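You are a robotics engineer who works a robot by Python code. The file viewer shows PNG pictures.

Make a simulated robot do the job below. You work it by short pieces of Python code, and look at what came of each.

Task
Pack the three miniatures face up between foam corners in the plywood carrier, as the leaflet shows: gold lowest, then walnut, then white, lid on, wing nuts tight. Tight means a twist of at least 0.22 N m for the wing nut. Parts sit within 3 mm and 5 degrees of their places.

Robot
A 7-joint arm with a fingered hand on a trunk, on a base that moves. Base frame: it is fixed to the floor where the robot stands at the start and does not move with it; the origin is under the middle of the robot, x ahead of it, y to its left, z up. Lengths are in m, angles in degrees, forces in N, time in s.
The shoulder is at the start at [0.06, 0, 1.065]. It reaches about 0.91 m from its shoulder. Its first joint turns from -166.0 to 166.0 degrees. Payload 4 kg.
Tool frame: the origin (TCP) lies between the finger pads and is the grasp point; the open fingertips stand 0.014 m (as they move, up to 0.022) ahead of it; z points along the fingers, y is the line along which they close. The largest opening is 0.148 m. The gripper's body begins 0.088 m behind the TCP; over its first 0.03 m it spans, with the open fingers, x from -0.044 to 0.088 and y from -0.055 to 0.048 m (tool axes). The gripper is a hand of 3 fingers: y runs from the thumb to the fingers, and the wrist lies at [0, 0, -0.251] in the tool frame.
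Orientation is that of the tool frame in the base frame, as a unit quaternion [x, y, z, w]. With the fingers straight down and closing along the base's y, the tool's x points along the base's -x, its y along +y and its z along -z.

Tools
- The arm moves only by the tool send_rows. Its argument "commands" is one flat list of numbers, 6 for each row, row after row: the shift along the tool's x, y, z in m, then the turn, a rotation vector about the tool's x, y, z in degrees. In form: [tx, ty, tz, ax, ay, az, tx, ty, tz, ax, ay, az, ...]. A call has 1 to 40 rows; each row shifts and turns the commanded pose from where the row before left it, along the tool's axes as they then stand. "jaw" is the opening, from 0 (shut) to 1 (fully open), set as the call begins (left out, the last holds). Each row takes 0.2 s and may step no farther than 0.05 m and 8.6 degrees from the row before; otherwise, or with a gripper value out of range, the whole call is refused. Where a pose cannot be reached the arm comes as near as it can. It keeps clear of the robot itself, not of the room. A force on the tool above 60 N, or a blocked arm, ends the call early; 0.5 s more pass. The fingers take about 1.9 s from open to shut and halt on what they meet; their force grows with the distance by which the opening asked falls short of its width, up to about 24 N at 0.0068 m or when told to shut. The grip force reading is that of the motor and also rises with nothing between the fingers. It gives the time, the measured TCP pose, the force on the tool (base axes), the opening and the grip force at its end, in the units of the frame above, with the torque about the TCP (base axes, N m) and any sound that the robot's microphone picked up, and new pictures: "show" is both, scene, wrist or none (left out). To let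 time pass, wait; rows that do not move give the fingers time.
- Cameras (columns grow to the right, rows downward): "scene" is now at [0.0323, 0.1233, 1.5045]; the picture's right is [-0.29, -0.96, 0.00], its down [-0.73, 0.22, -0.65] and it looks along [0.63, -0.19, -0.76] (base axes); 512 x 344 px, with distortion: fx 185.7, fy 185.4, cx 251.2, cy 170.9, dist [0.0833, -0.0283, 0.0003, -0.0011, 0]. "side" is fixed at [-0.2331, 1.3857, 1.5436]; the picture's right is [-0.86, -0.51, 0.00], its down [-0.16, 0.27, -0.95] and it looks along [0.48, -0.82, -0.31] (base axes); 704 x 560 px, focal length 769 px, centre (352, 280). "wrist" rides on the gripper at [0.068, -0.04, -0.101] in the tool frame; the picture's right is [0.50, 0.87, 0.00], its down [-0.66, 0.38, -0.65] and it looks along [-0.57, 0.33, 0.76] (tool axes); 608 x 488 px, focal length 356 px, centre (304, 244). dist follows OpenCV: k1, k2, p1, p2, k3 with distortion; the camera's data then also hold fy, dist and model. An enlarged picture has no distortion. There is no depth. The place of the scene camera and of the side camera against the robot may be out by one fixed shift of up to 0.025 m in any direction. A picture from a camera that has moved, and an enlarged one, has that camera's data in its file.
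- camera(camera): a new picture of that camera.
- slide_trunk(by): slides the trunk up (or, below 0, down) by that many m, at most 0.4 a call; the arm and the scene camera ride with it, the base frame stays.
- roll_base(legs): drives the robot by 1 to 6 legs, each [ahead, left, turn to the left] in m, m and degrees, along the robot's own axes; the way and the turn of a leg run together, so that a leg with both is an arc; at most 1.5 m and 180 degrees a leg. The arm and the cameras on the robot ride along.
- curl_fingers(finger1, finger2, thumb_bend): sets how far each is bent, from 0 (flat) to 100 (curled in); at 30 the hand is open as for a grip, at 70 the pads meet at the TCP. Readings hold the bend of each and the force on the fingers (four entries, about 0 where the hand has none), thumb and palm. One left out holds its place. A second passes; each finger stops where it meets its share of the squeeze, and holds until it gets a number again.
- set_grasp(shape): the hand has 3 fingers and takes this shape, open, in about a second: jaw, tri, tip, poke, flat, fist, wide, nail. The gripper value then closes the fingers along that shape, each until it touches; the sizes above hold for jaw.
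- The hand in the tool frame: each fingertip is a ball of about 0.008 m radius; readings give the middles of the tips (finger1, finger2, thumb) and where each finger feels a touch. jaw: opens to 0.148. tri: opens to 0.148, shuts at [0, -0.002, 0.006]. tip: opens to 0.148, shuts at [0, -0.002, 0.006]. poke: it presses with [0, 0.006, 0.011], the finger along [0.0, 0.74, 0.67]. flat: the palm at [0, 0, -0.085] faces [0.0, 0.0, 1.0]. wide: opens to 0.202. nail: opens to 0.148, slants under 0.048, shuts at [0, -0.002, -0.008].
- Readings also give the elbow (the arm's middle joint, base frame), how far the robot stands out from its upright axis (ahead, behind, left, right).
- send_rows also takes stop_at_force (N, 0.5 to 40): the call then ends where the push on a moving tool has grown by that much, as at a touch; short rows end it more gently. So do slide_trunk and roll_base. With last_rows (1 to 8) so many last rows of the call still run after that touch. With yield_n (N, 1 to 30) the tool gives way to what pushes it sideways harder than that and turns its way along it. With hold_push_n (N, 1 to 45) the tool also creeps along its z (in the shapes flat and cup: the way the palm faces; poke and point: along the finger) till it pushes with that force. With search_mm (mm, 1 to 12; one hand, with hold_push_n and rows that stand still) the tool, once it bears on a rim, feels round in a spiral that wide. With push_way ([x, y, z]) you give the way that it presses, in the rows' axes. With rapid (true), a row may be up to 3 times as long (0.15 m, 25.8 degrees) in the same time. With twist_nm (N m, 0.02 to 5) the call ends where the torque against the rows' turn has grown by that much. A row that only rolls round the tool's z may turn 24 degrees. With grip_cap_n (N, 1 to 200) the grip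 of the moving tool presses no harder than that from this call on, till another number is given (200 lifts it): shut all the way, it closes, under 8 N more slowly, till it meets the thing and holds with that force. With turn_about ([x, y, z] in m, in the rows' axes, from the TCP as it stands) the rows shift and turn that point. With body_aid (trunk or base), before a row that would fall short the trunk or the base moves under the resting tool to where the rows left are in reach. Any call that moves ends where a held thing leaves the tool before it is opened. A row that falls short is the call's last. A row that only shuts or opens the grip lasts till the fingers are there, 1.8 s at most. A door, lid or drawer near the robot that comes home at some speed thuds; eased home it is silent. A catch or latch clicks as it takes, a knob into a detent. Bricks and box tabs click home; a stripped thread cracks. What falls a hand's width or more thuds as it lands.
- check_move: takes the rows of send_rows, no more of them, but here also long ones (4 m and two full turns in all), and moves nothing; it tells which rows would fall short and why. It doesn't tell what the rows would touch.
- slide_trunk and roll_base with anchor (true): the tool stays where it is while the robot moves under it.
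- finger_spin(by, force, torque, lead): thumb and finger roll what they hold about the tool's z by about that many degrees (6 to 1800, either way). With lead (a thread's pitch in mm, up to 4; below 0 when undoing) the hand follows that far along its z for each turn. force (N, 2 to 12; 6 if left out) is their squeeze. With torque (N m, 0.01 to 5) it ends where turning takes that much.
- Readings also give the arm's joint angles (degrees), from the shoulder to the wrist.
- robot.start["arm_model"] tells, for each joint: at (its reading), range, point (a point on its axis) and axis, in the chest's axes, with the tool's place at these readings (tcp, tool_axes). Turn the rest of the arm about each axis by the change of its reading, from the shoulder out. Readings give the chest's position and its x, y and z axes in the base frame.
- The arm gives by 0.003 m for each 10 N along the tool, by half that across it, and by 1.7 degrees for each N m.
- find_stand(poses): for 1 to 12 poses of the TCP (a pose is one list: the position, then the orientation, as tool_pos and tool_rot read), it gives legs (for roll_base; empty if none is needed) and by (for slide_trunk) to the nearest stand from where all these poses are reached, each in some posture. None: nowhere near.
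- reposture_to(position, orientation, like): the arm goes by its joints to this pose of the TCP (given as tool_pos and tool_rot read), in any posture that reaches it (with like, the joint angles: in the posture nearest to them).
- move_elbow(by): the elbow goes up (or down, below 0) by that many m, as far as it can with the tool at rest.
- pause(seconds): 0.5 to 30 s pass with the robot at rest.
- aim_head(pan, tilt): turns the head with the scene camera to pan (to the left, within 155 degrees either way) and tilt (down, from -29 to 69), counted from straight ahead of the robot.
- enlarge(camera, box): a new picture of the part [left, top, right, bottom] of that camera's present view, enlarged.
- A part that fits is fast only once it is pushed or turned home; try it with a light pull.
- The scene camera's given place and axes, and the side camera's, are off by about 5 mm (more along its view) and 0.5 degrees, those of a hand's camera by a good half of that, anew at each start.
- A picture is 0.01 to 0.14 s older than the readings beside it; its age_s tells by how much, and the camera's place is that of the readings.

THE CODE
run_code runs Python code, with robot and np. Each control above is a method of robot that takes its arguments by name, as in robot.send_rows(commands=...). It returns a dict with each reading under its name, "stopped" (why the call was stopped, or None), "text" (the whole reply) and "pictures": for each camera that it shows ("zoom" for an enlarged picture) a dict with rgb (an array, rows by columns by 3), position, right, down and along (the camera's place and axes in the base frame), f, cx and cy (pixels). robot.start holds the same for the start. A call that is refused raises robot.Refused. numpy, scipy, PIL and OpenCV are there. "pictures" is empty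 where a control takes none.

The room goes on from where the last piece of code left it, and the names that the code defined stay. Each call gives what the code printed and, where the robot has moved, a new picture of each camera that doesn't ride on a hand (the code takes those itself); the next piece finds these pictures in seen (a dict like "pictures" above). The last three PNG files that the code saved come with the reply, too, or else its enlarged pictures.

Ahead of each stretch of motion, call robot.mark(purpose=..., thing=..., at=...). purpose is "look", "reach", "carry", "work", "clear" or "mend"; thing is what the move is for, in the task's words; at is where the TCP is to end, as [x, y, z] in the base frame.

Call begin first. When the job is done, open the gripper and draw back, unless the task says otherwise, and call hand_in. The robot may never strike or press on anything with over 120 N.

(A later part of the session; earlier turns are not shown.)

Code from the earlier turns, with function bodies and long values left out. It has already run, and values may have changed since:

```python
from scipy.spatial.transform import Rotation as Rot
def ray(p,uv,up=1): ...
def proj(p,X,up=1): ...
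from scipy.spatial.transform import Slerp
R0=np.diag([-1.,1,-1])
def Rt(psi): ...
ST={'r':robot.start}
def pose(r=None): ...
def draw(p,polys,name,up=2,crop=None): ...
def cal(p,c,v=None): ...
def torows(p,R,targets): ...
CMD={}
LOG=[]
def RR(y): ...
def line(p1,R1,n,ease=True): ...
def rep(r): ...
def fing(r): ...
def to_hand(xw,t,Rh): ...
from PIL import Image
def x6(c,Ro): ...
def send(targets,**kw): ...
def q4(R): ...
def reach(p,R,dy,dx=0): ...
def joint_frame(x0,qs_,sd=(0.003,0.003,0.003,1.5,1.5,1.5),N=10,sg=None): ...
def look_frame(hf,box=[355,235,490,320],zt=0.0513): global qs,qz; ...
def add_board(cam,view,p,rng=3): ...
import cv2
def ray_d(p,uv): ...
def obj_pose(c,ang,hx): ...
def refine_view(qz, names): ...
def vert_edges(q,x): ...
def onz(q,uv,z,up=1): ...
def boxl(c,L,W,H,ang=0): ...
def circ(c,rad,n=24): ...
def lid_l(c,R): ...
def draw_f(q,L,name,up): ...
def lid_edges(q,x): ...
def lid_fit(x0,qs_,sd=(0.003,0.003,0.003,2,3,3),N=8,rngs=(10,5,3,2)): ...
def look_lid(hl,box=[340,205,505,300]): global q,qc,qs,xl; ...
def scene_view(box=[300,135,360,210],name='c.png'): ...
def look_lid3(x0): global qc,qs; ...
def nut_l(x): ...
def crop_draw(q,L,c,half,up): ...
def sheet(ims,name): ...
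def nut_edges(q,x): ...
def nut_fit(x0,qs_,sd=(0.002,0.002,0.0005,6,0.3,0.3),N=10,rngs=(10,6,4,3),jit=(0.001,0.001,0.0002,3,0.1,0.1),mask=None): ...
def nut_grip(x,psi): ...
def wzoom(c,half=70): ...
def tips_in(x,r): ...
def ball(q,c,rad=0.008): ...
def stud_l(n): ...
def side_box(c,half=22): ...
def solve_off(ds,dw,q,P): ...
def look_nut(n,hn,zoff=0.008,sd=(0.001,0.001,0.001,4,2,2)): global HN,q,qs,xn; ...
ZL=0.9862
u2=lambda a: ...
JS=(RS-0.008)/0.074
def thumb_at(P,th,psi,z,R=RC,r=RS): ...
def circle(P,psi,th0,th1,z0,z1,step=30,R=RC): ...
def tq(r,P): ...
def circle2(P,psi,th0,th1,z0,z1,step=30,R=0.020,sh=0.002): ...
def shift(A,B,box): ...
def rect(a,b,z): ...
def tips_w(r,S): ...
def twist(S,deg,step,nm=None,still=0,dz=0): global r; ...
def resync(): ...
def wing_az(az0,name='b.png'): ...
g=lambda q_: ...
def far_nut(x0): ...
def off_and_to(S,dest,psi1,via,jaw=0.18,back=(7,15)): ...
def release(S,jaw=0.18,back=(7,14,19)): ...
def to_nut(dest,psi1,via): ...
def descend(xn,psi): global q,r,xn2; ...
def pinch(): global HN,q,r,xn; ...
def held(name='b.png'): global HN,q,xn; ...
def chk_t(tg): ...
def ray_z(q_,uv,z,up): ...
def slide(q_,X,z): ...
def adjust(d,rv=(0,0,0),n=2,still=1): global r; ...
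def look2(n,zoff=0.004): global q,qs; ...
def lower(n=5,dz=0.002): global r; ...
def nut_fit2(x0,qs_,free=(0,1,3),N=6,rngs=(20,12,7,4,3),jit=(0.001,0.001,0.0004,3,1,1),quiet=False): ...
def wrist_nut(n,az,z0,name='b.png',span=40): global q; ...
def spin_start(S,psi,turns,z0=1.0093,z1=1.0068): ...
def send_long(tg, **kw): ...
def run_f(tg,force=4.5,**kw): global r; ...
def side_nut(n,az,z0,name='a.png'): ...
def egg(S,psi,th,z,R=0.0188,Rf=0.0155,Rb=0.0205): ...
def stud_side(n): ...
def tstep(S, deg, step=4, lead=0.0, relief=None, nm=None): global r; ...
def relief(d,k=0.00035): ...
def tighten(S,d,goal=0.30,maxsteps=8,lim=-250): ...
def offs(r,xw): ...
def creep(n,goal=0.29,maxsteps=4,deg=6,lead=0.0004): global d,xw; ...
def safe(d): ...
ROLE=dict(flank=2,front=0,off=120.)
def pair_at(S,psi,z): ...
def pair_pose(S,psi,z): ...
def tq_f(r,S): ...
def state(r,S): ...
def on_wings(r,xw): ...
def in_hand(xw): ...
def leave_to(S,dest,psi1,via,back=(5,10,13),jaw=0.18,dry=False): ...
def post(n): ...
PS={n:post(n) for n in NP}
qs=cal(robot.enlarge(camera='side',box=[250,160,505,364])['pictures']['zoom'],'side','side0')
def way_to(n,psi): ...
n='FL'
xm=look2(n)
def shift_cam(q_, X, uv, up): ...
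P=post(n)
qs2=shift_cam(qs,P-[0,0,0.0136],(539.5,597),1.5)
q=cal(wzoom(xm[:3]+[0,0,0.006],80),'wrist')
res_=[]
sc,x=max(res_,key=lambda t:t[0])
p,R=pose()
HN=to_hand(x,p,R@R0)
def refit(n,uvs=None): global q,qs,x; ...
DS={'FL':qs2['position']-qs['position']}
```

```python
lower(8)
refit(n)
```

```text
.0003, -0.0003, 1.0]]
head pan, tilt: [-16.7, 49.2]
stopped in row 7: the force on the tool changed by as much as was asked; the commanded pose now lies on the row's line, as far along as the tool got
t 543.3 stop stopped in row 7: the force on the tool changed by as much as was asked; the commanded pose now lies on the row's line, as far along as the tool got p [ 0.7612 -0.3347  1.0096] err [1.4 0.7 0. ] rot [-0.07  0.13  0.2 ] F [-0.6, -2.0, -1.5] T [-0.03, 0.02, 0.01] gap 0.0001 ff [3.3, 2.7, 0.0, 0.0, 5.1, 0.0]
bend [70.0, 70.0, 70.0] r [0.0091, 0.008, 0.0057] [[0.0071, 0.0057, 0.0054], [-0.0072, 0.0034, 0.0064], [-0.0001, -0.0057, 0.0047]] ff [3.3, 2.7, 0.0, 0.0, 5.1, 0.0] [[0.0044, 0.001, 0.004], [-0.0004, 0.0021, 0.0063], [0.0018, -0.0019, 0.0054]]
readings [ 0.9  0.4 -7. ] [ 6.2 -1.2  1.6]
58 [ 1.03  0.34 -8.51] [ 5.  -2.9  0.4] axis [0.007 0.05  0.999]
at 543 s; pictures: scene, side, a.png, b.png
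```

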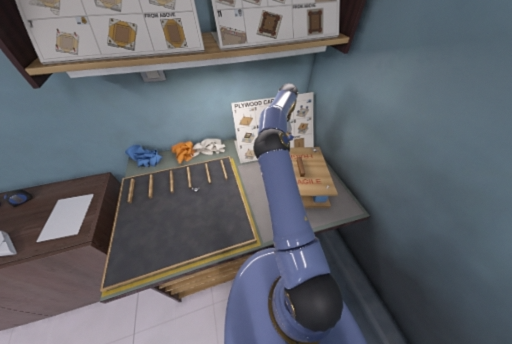

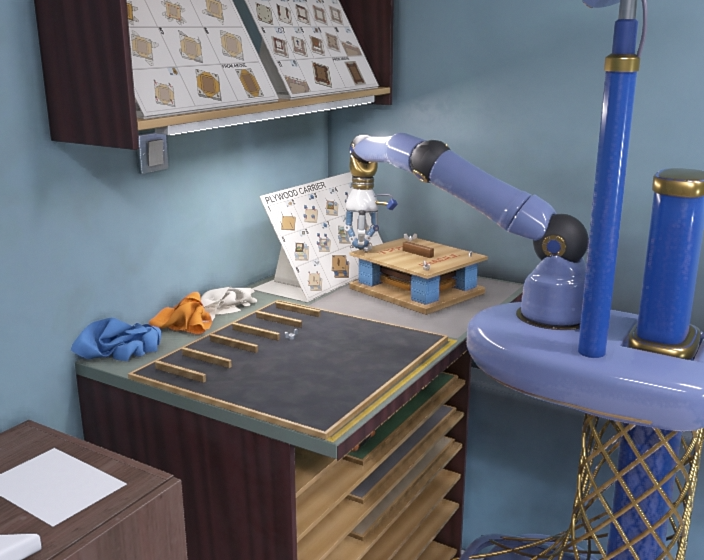

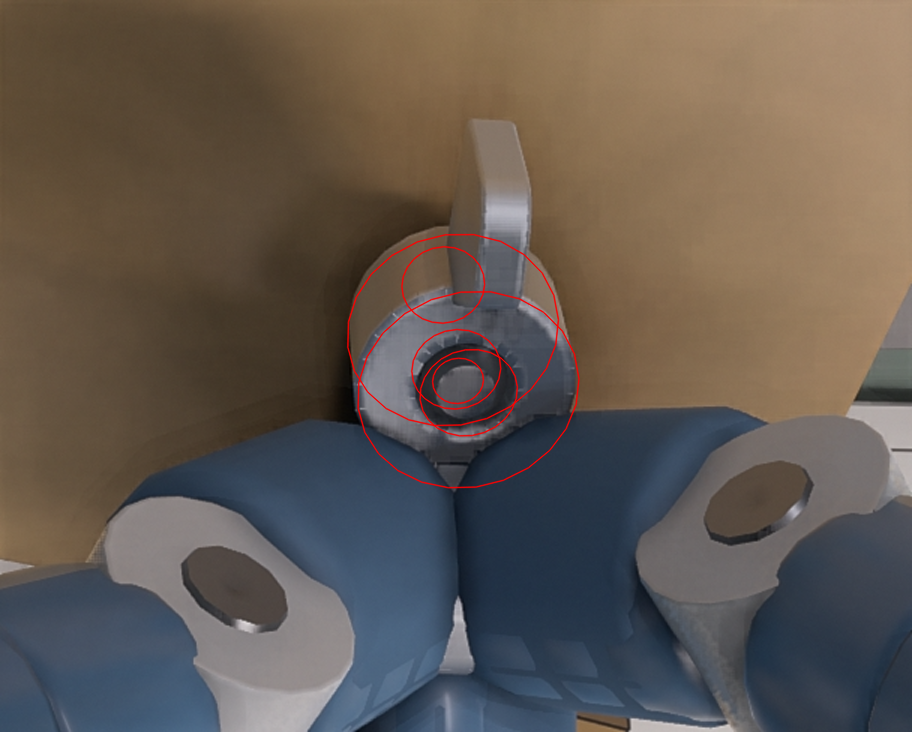

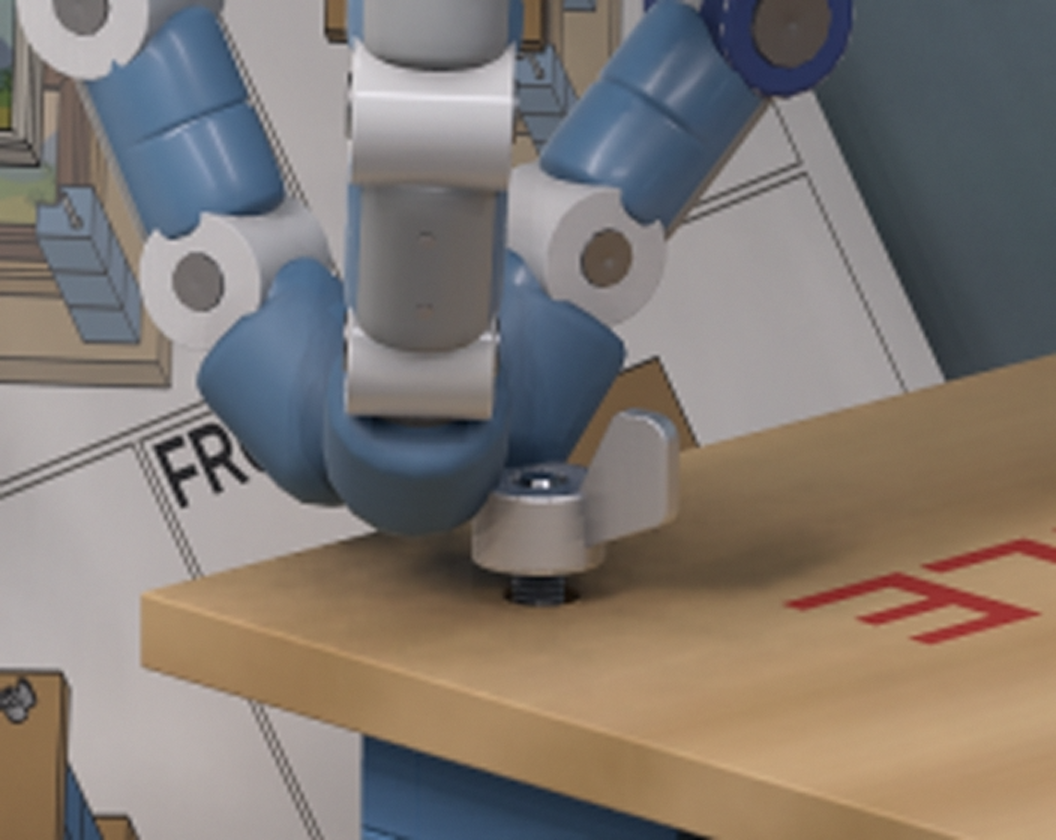

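```python
PS[n]=post(n)+[0.0006,0.00035,0];S=PS[n].copy()
xw=wrist_nut(n,-3,ZL+0.0045,span=10)
x,_=side_nut(n,xw[3],ZL+0.0045)
CMD['p']=CMD['p']+np.array([0.0007,0.0004,0]);psi=-30
def spin_first(S,psi,deg,z0=1.0093,z1=1.0078,step=26):
    p0=CMD['p'].copy();a=line(np.r_[p0[:2],z0+0.0005],Rt(psi),3)
    e=egg(S,psi,psi-90,z0)[0];b=[(a[-1][0]+(e-a[-1][0])*k,psi) for k in(0.25,0.65)]+[(e,psi)]
    m=int(np.ceil(deg/step));th=np.linspace(psi-90,psi-90-deg,m+1)[1:]
    return a+b+[egg(S,psi,t,z) for t,z in zip(th,np.linspace(z0,z1,m))]
tg=spin_first(S,psi,880);print(len(tg),chk_t(tg))
```

```text
wrist nut 39 off [0.28 0.2 ] az -4.4
side 37 gap mm 4.37 xy off [-1.14  0.  ]
40 every row is in reach
at 543 s; pictures: scene, side, b.png, a.png
```

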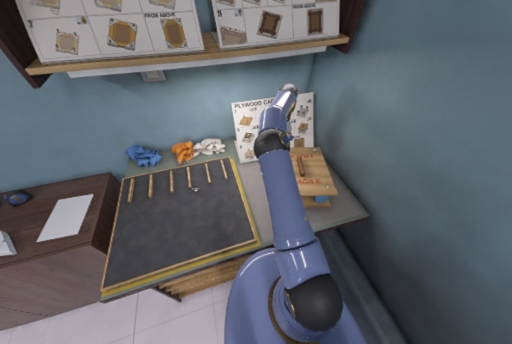

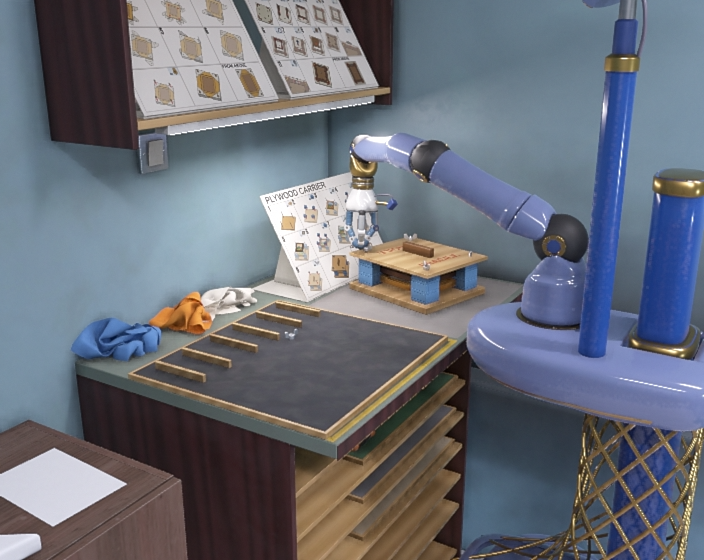

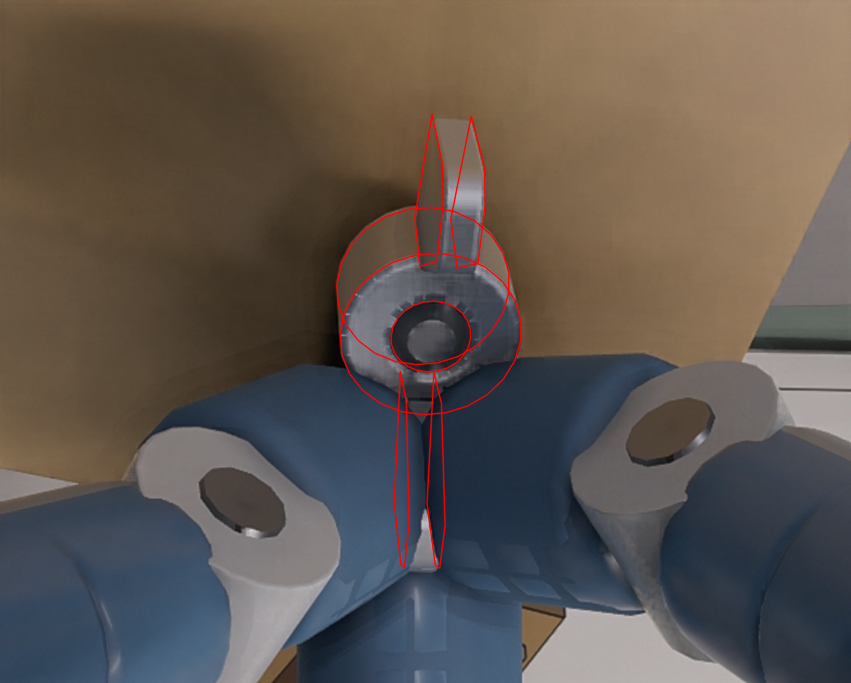

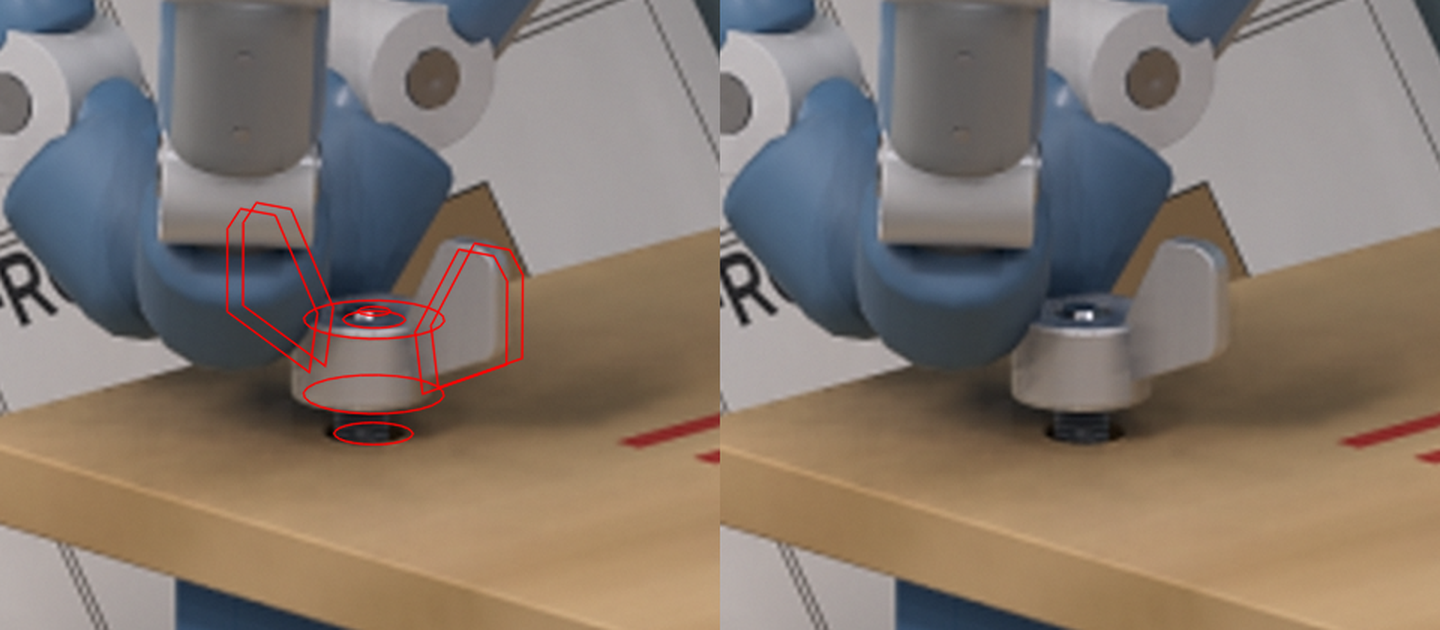

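```python
robot.mark(purpose='work',thing='wing nut',at=[float(v) for v in tg[-1][0]])
r=run_f(tg,6.5,jaw=JS)
p,R=pose();T=p+R@np.array(r['fingertips'][2])-S;th=np.degrees(np.arctan2(T[1],T[0]));print('thumb az',th)
xw=wrist_nut(n,th-33,ZL+0.0021,span=20)
qs=cal(robot.enlarge(camera='side',box=side_box(post(n)+[0,0,0.004],14))['pictures']['zoom'],'side','side0');draw(qs,[],'a.png',1.5)
```

```text
t 556.4 stop None p [ 0.7657 -0.2825  1.0108] err [-0.9  0.2  2.4] rot [-0.19  0.17 -0.02] F [-1.6, 2.4, 0.9] T [-0.01, 0.03, -0.07] gap 0.0492 ff [0.0, 0.0, 0.0, 0.1, 2.8, 0.0]
bend [57.0, 57.0, 57.0] r [0.0323, 0.0325, 0.0308] [[0.0279, 0.0162, 0.0061], [-0.0282, 0.0162, 0.0065], [-0.0002, -0.0308, 0.0046]] ff [0.0, 0.0, 0.0, 0.1, 2.8, 0.0] [None, None, [-0.0054, -0.0378, 0.0059]]
tips rel stud [[ 4.6 78.4 18.5]
 [53.2 50.3 18. ]
 [ 5.5 23.7 20.1]] R [78.6 73.2 24.3] az [87. 43. 77.]
thumb az 77.02827370178754
wrist nut 42 off [ 0.07 -1.36] az 65.9
at 556 s; pictures: scene, side, b.png, a.png
```

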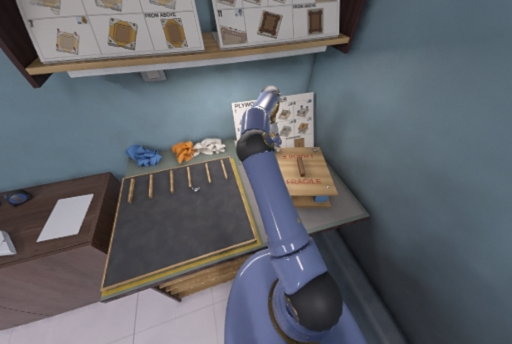

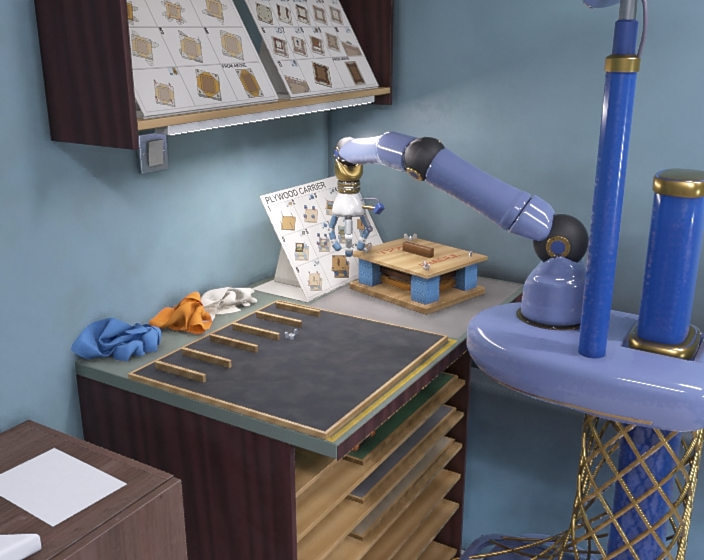

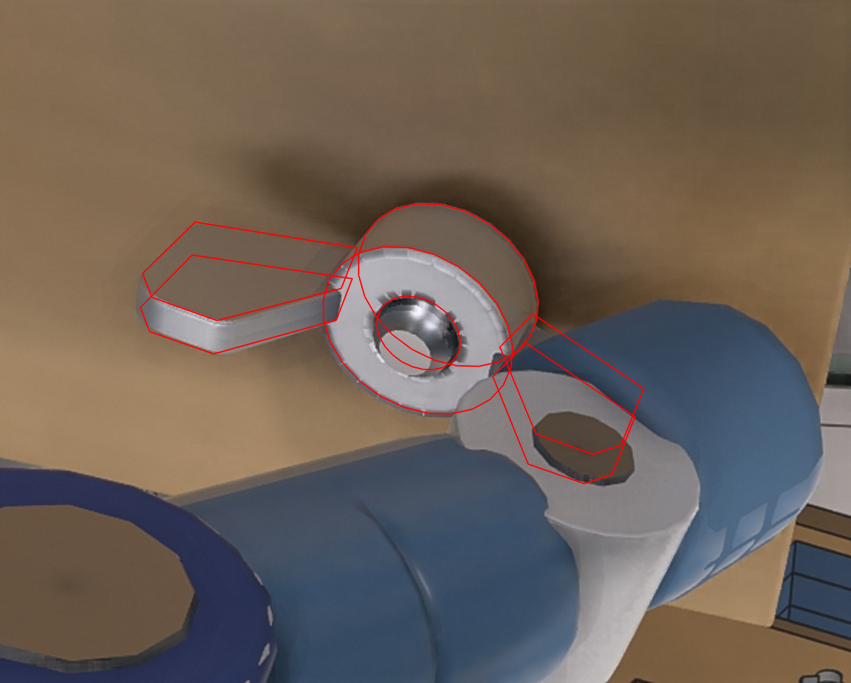

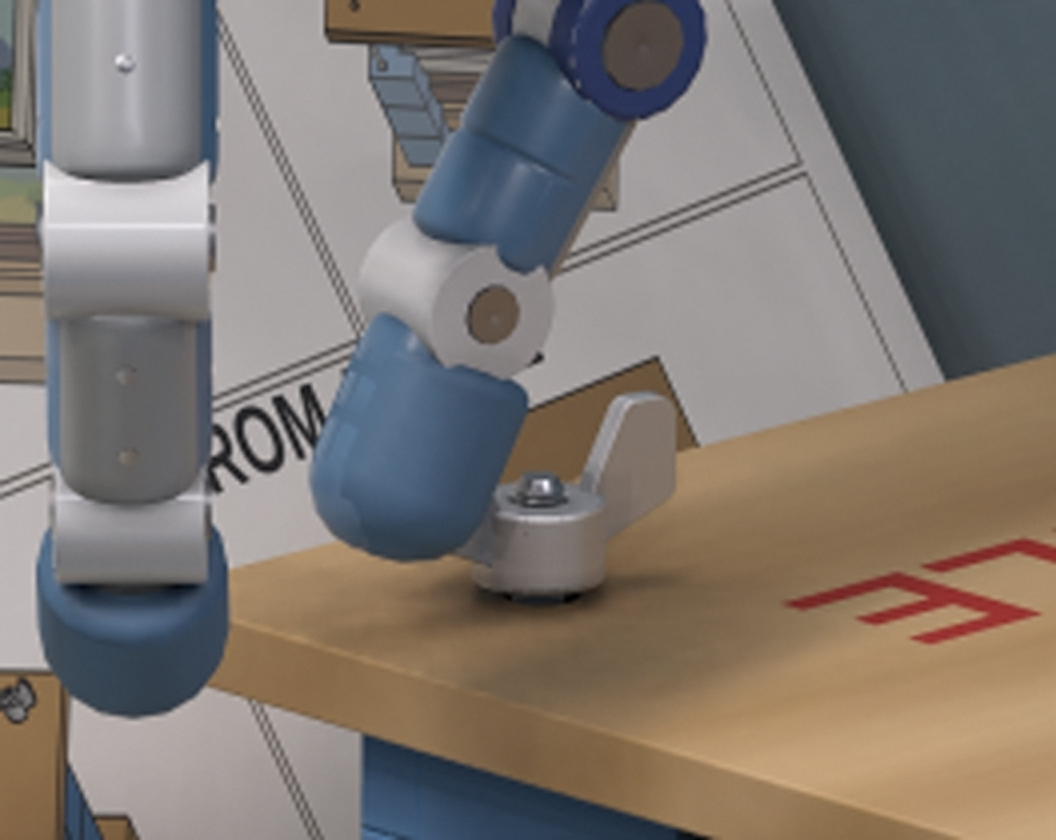

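```python
print([l for l in r['text'].split('\n') if 'allow' in l or 'joint' in l])
def spin_last(S,psi0,psi1,th0,th1,z0,z1,step=26,zp=1.0040):
    m=int(np.ceil((th0-th1)/step));k=np.arange(1,m+1)/m;kk=k*k*(3-2*k)
    tg=[egg(S,psi0+(psi1-psi0)*b,th0+(th1-th0)*a,z0+(z1-z0)*min(1,a*1.5),Rb=0.0195) for a,b in zip(k,kk)]
    tp=pair_pose(S,psi1,zp);e=tg[-1]
    sl=Slerp([0,1],Rot.from_matrix([Rt(psi1),tp[1]]))
    return tg,[(e[0]+(tp[0]-e[0])*a,sl(a).as_matrix()) for a in(0.55,1.0)]
S=PS[n]+[0.0002,-0.0004,0]
tg,tr=spin_last(S,-30,-110,-1000,-110-49-1440,1.0068,1.0052)
print(len(tg),chk_t(tg+tr),np.round((tr[-1][0]-tg[-1][0])*1000,1))
pp=[pair_pose(S,y,1.0034) for y in np.arange(-118,-330,-8)]
print(robot.check_move(commands=torows(CMD['p'],CMD['R'],[tr[-1]]+pp))['text'][:400])
```

```text
['joint angles: [-11.1, 59.9, -53.1, 57.3, 44.2, 80.5, -92.2]', "joints allow a turn about the tool's z of: [270.0, -90.0]"]
24 every row is in reach [-16.9   8.5  -0.7]
would fall short: row 27, 28 (row 27: joint 7 at its end (1 is at the shoulder); short by 0.002 m and 8.0 degrees; another posture of the arm reaches the last pose; with body_aid the robot looks for a place from which the rows are in reach)
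fingertips at the last pose, as now bent (base frame): [[0.72, -0.326, 0.998], [0.766, -0.295, 0.999], [0.769, -0.349, 0.999]]
at 556 s; pictures: scene, side
```

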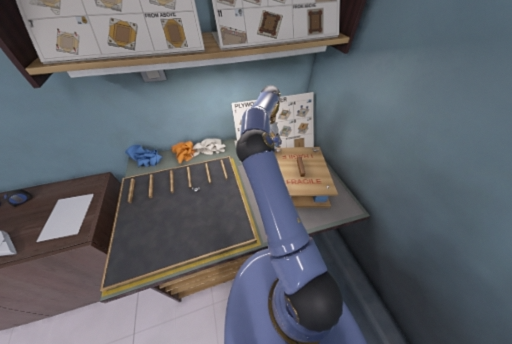

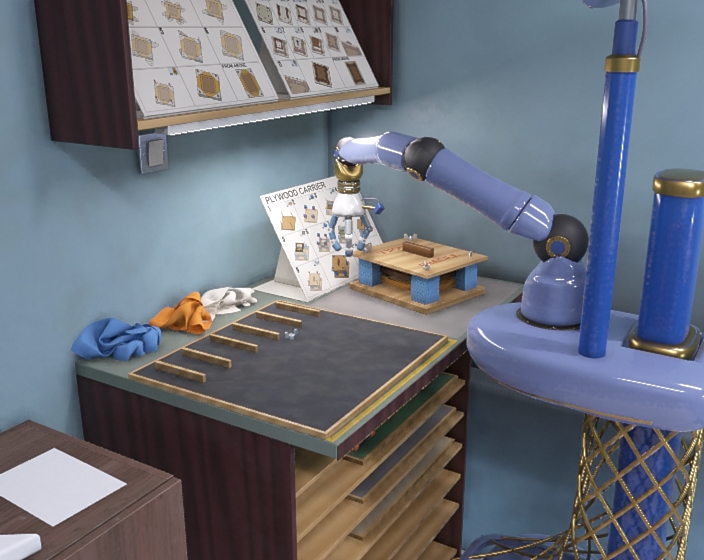

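```python
def run_g(tg,y_end,force=6.5,**kw):
    global r
    r=robot.send_rows(commands=torows(CMD['p'],CMD['R'],tg),stop_at_force=force,**kw);ST['r']=r
    if r['stopped']: resync()
    else:
        CMD['p']=np.array(tg[-1][0]);y=tg[-1][1];CMD['R']=Rt(y) if np.isscalar(y) else y;CMD['y']=y_end
    LOG.append((dict(CMD),{k:v for k,v in r.items() if k!='pictures'}))
    rep(r);fing(r);tips_w(r,S);return r
robot.mark(purpose='work',thing='wing nut',at=[float(v) for v in tr[-1][0]])
r=run_g(tg+tr,-110)
xw=wrist_nut(n,CMD['y']-85,ZL+0.0003,span=20);in_hand(xw);on_wings(r,xw)
qs=cal(robot.enlarge(camera='side',box=side_box(post(n)+[0,0,0.004],14))['pictures']['zoom'],'side','side0');draw(qs,[],'a.png',1.5)
```

```text
t 565.3 stop None p [ 0.7473 -0.3445  1.0053] err [ 1.3 -0.1  1.3] rot [ 0.07 -0.14  0.21] F [-0.5, 0.4, 0.3] T [-0.02, -0.06, 0.0] gap 0.0493 ff [0.1, 0.1, 0.0, 0.0, 0.1, 0.1]
bend [57.0, 57.0, 57.0] r [0.0323, 0.0325, 0.0326] [[0.0279, 0.0162, 0.0061], [-0.0282, 0.0162, 0.0065], [-0.0006, -0.0326, 0.0063]] ff [0.1, 0.1, 0.0, 0.0, 0.1, 0.1] None
tips rel stud [[ 26.8   9.4  12.5]
 [  7.8 -43.4  13.7]
 [-28.7  -0.9  12.2]] R [28.4 44.1 28.7] az [  19.  -80. -178.]
wrist nut 60 off [-0.19 -1.6 ] az -186.7
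stud in hand [ 9.2 -4.5]
   tips in nut frame [[28.2, 3.0, 12.2], [-25.8, -13.7, 12.5]] touch [None, None] w 43.3
at 565 s; pictures: scene, side, b.png, a.png
```

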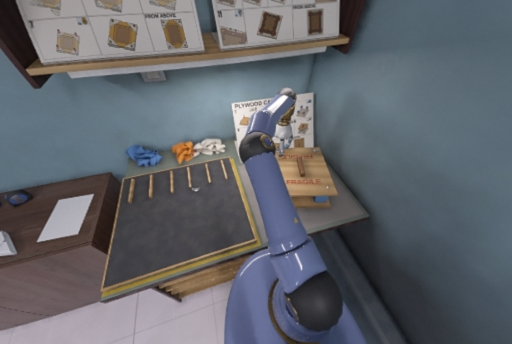

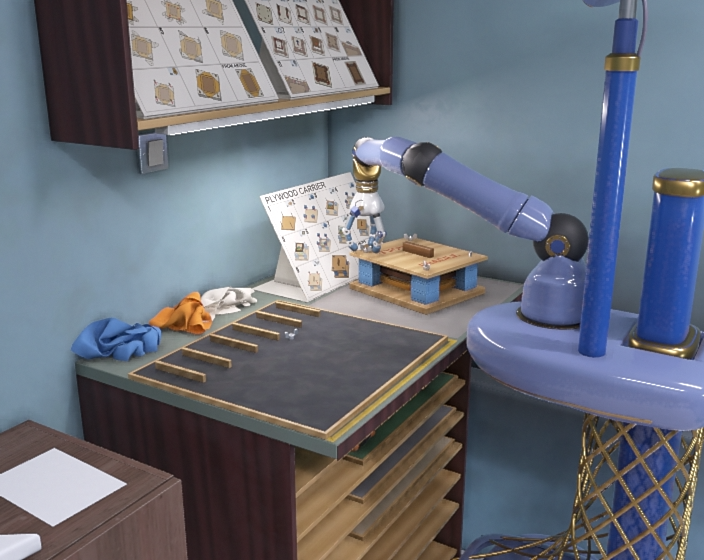

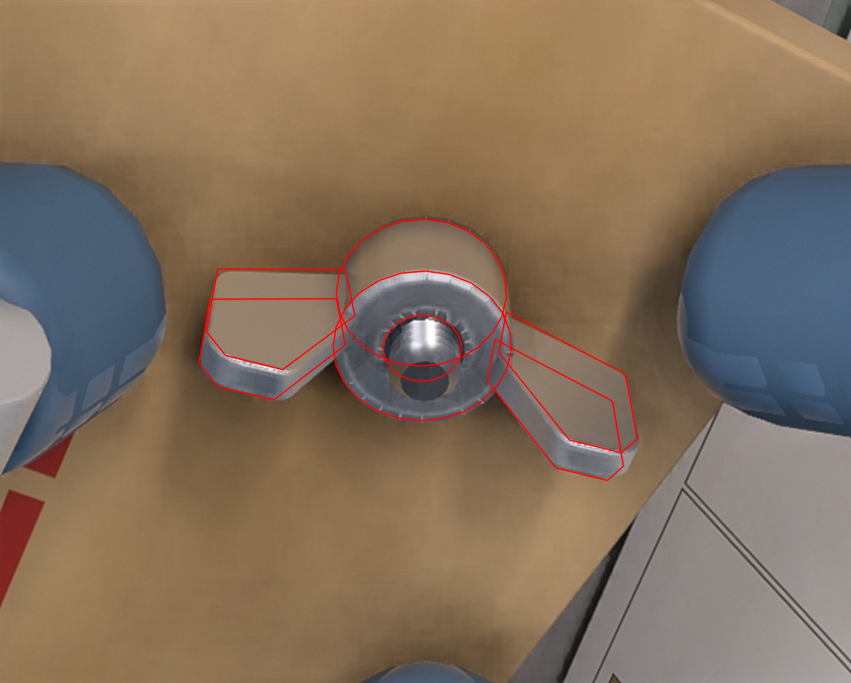

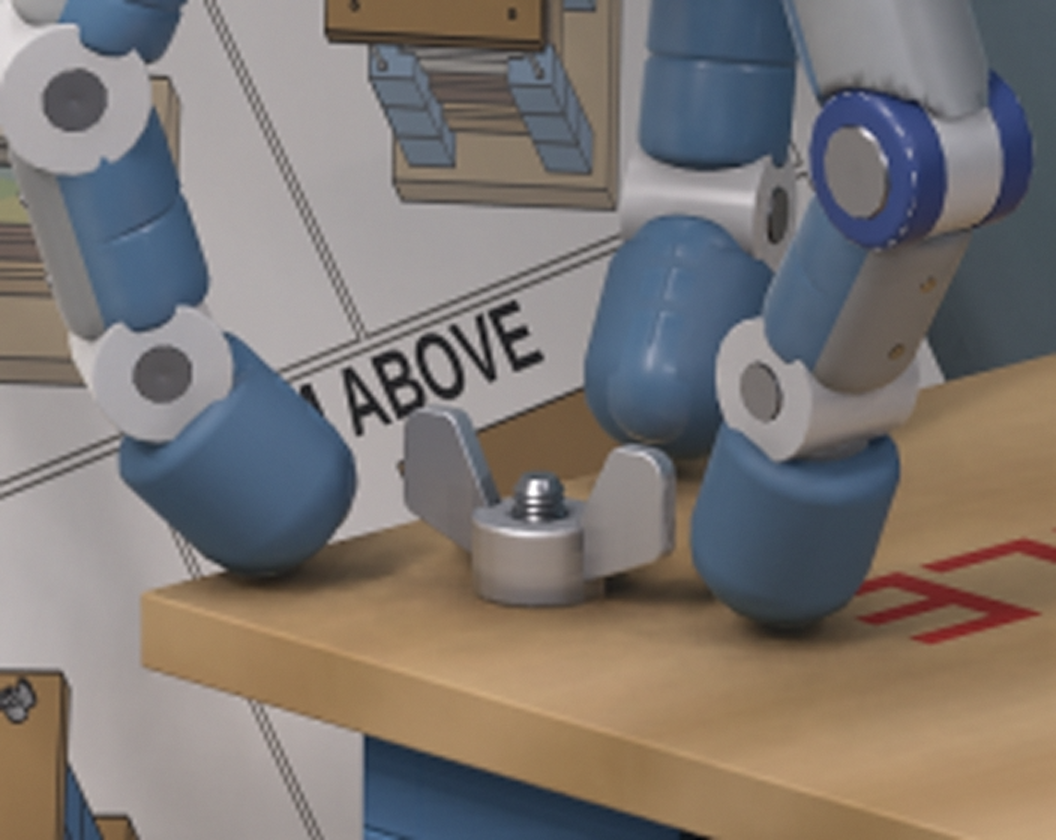

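```python
def nut_strip(names,name='a.png'):
    ims=[]
    for m in names:
        P=post(m);z=cal(robot.enlarge(camera='side',box=side_box(P-[0,0,0.006],46))['pictures']['zoom'],'side','side0')
        s=z['f']/np.linalg.norm(P-z['position'])/1000;u=proj(z,np.array([P]))[0];k=20/s
        M=np.array([[k,0,220-k*u[0]],[0,k,150-k*u[1]]]);im=cv2.warpAffine(np.asarray(z['rgb']).astype(np.uint8),M,(440,560),flags=cv2.INTER_LANCZOS4)
        for yy in range(0,560,20): cv2.line(im,(0,yy),(14 if yy%100 else 30,yy),(255,0,0),1)
        ims.append(im)
    Image.fromarray(np.hstack(ims)).save(name)
nut_strip(['FL','FR','NL'])
```

```text
at 565 s; pictures: a.png
```

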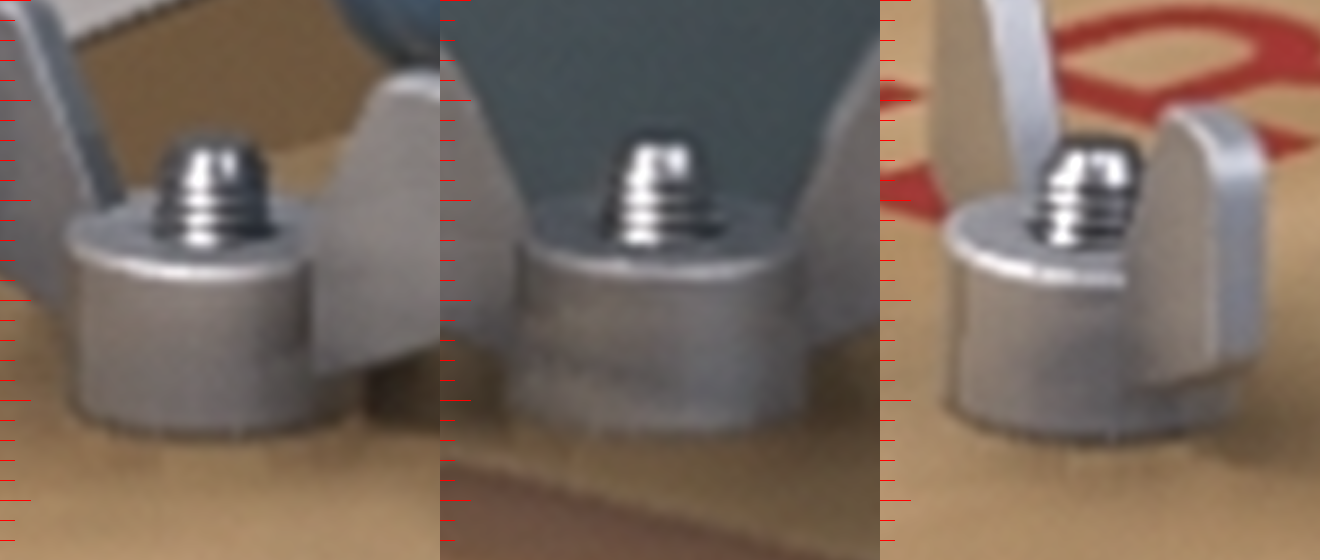

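```python
def square(xw,z=1.0028,w=35,k=0.7):
    global S,r
    e=(pose()[0]-CMD['p'])*k;S=np.r_[xw[:2]-e[:2],0.9998];PS[n]=np.r_[xw[:2],0.9998]
    psi=CMD['y']+((xw[3]-CMD['y']+ROLE['off']-w+90)%180-90)
    tp=pair_pose(S,psi,z-e[2]);m=max(2,int(np.ceil(abs(psi-CMD['y'])/6)))
    r=send(line(tp[0],tp[1],m,ease=False));CMD['y']=psi;rep(r);return psi
robot.mark(purpose='work',thing='wing nut',at=[float(v) for v in pair_pose(np.r_[xw[:2],1],-102,1.003)[0]])
psi=square(xw)
xw=wrist_nut(n,xw[3],ZL+0.0003,span=0);in_hand(xw);on_wings(r,xw)
```

```text
t 566.2 stop None p [ 0.7464 -0.3458  1.0038] err [ 0.1 -0.5  1.9] rot [0.04 0.01 0.14] F [0.2, -0.2, 0.3] T [0.01, 0.01, -0.03] gap 0.0491 ff [0.0, 0.0, 0.0, 0.0, 0.0, 0.1]
wrist nut 52 off [0.  0.5] az -185.8
stud in hand [ 9.  -7.7]
   tips in nut frame [[29.6, 9.0, 10.8], [-21.8, -14.4, 11.0]] touch [None, None] w 35.9
at 566 s; pictures: scene, side, b.png
```

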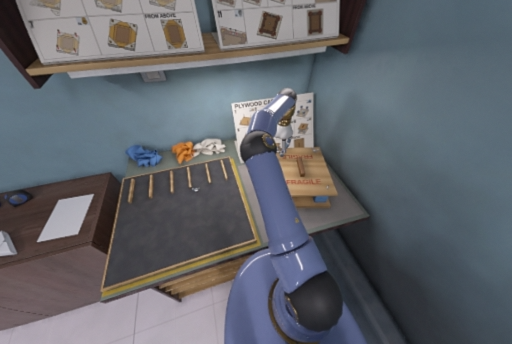

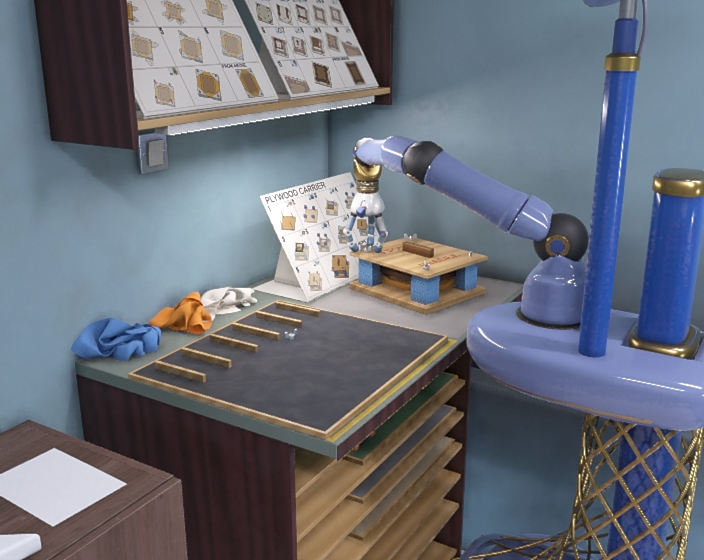

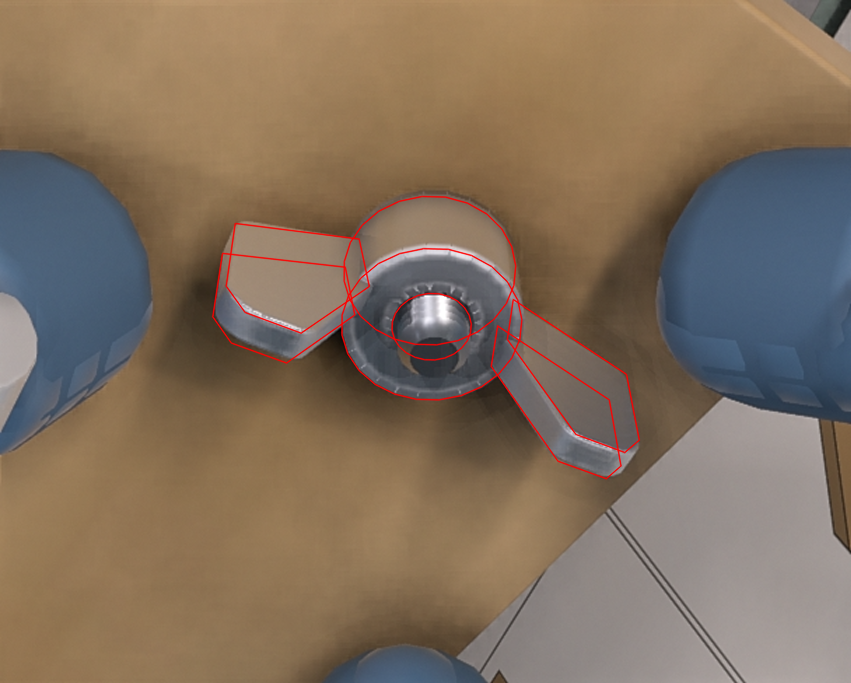

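```python
e=(pose()[0]-CMD['p']);S=np.r_[xw[:2]-e[:2],0.9998];PS[n]=np.r_[xw[:2],0.9998]
r=robot.curl_fingers(finger1=63.3,thumb_bend=67.3);ST['r']=r
d=state(r,S)
if max(d['fa'],d['fb'])<7:
    d=tstep(S,10,3.4);fing(r)
xw=wrist_nut(n,xw[3]-5,ZL+0.0002,span=10);in_hand(xw);on_wings(r,xw)
```

```text
t 567.4 psi -102 | flank R 14.2 z 10.2 0.1 N | front R 17.1 z 10.0 0.2 N | F [-0.37  0.2   1.67] T -0.025 Tf 0.000 [-0.01, 0.02, -0.02] err [0.6 0.3 0.8] [0.0001, -0.0138, 0.0061] [0.0188, 0.0106, 0.0061] 
t 568.8 psi -112 | flank R 14.6 z 10.4 0.0 N | front R 16.5 z 10.2 0.1 N | F [-0.48 -0.02  0.16] T -0.006 Tf 0.000 [0.03, 0.0, 0.0] err [0.1 0.5 1. ] [0.0001, -0.0138, 0.0061] [0.0188, 0.0106, 0.0061] 
bend [62.0, 57.0, 67.0] r [0.0216, 0.0325, 0.0138] [[0.0188, 0.0106, 0.0061], [-0.0282, 0.0162, 0.0065], [0.0001, -0.0138, 0.0061]] ff [0.1, 0.1, 0.1, 0.0, 0.0, 0.0] None
wrist nut 51 off [-0.55  0.16] az -203.3
stud in hand [ 8.7 -6.8]
   tips in nut frame [[9.3, 10.6, 10.4], [-14.5, -8.9, 10.2]] touch [None, None] w 28.4
at 570 s; pictures: scene, side, b.png
```

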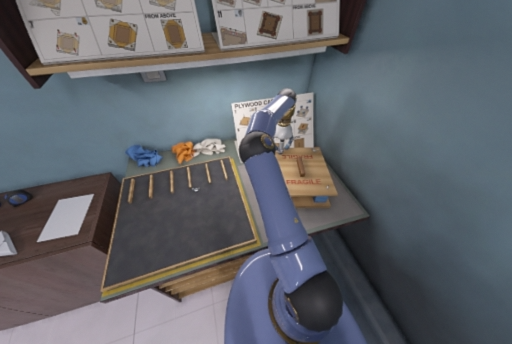

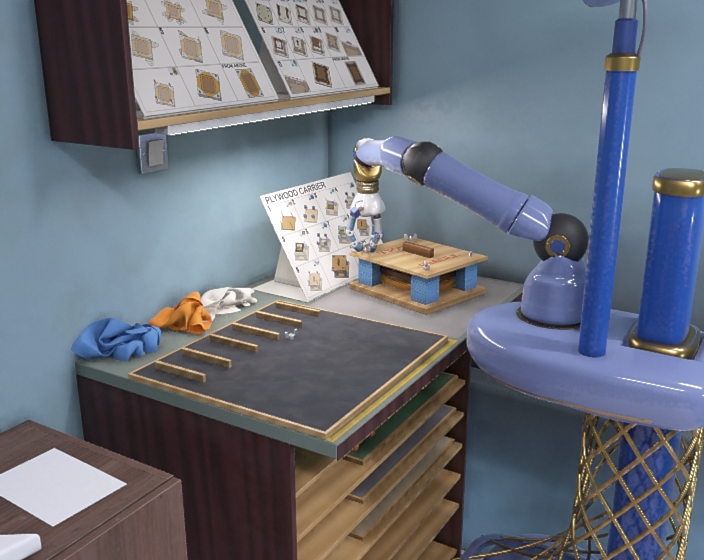

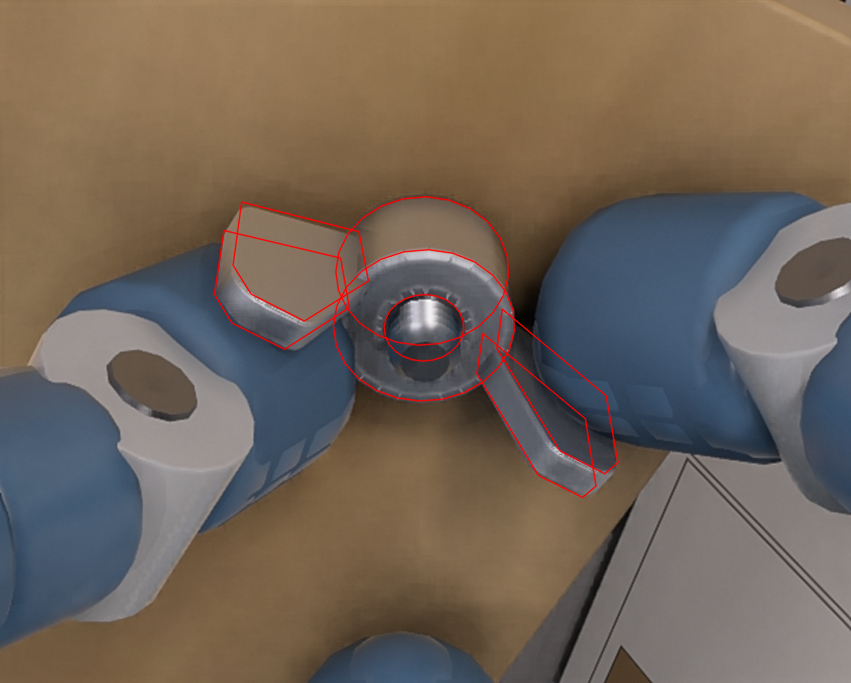

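```python
e=(pose()[0]-CMD['p']);S=np.r_[(xw[:2]+PS[n][:2])/2-0.5*e[:2],0.9998]
d=tstep(S,130,5,nm=0.1);fing(r)
xw=wrist_nut(n,CMD['y']-85,ZL+0.0001,span=10);in_hand(xw);on_wings(r,xw)
```

```text
t 575.7 psi -173 | flank R 14.2 z 11.9 3.3 N | front R 16.8 z 10.9 4.3 N | F [ 0.   2.2 -0.2] T 0.109 Tf 0.107 [0.01, -0.02, 0.13] err [0. 0. 0.] [0.0002, -0.0138, 0.0053] [0.0199, 0.0099, 0.006] stopped in row 13: the torque grew by the amount asked; the commanded pose is now the measured one
bend [62.0, 57.0, 66.0] r [0.0222, 0.0325, 0.0138] [[0.0199, 0.0099, 0.006], [-0.0282, 0.0162, 0.0065], [0.0002, -0.0138, 0.0053]] ff [4.3, 0.0, 0.0, 0.0, 3.3, 0.0] [[0.0139, 0.0105, 0.0058], None, [0.0058, -0.0162, 0.0004]]
wrist nut 45 off [-1.25  0.04] az -253.6
stud in hand [ 8.4 -6. ]
   tips in nut frame [[10.8, 7.7, 11.9], [-15.7, -7.9, 10.9]] touch [[12.4, 1.7, 16.5], [-15.3, -1.9, 11.3]] w 39.1
at 576 s; pictures: scene, side, b.png
```

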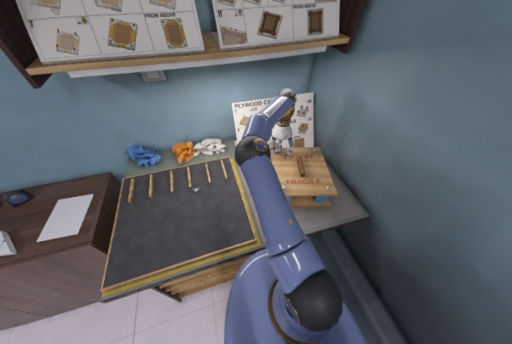

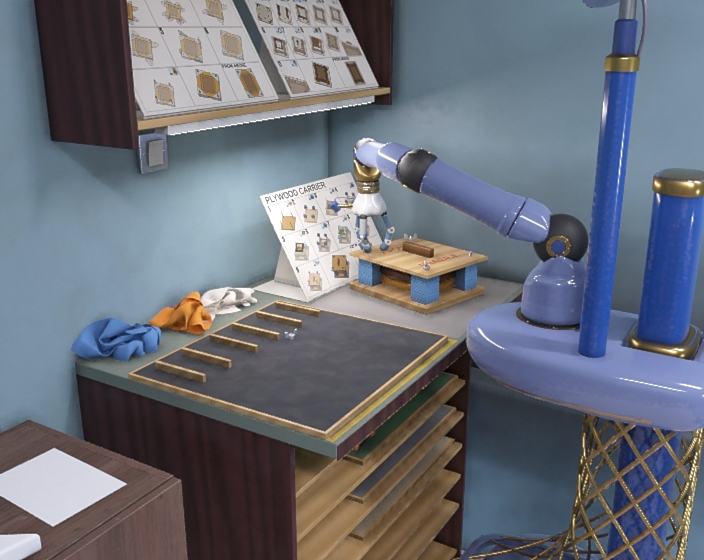

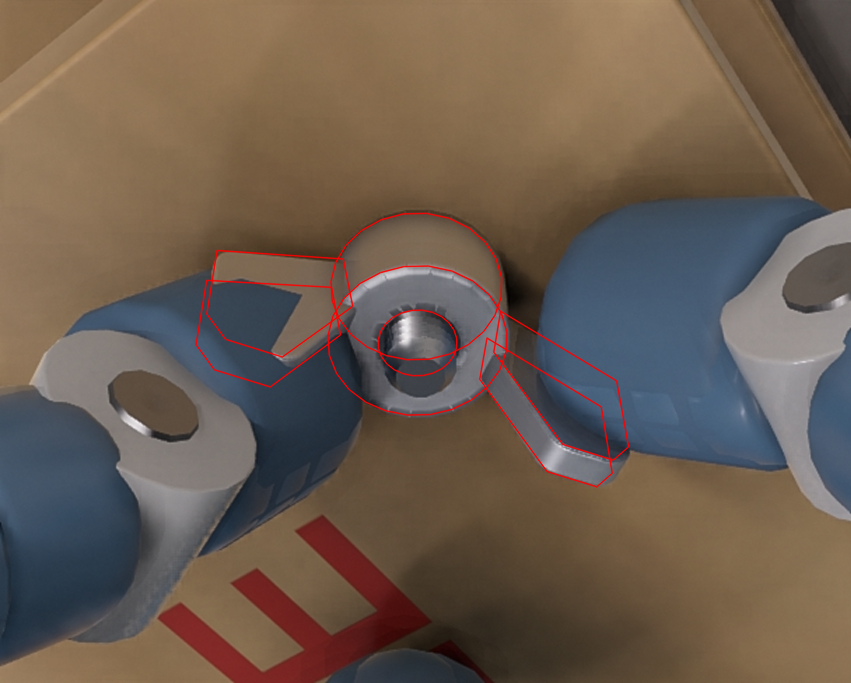

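```python
S=np.r_[xw[:2]+[0.0003,0],0.9998];PS[n]=np.r_[xw[:2],0.9998]
d=tstep(S,21,3,relief=np.array([0,0,-0.0008]),nm=0.2);fing(r)
xw=wrist_nut(n,CMD['y']-78,ZL+0.0001,span=10);in_hand(xw);on_wings(r,xw)
```

```text
t 576.8 psi -180 | flank R 15.2 z 11.4 0.0 N | front R 16.4 z 11.1 0.1 N | F [-0.2  0.1  0.4] T 0.008 Tf 0.000 [-0.03, 0.0, 0.01] err [0. 0. 0.] [0.0002, -0.0141, 0.0057] [0.0186, 0.0108, 0.0058] stopped in row 4: the held thing left the tool; the commanded pose is now the measured one
bend [63.0, 57.0, 67.0] r [0.0215, 0.0325, 0.0141] [[0.0186, 0.0108, 0.0058], [-0.0282, 0.0162, 0.0065], [0.0002, -0.0141, 0.0057]] ff [0.1, 0.0, 0.1, 0.0, 0.0, 0.1] None
wrist nut 46 off [-1.44 -0.16] az -264.2
stud in hand [ 8.1 -6.5]
   tips in nut frame [[11.2, 8.6, 11.4], [-15.5, -7.1, 11.1]] touch [None, None] w 36.1
at 577 s; pictures: scene, side, b.png
```

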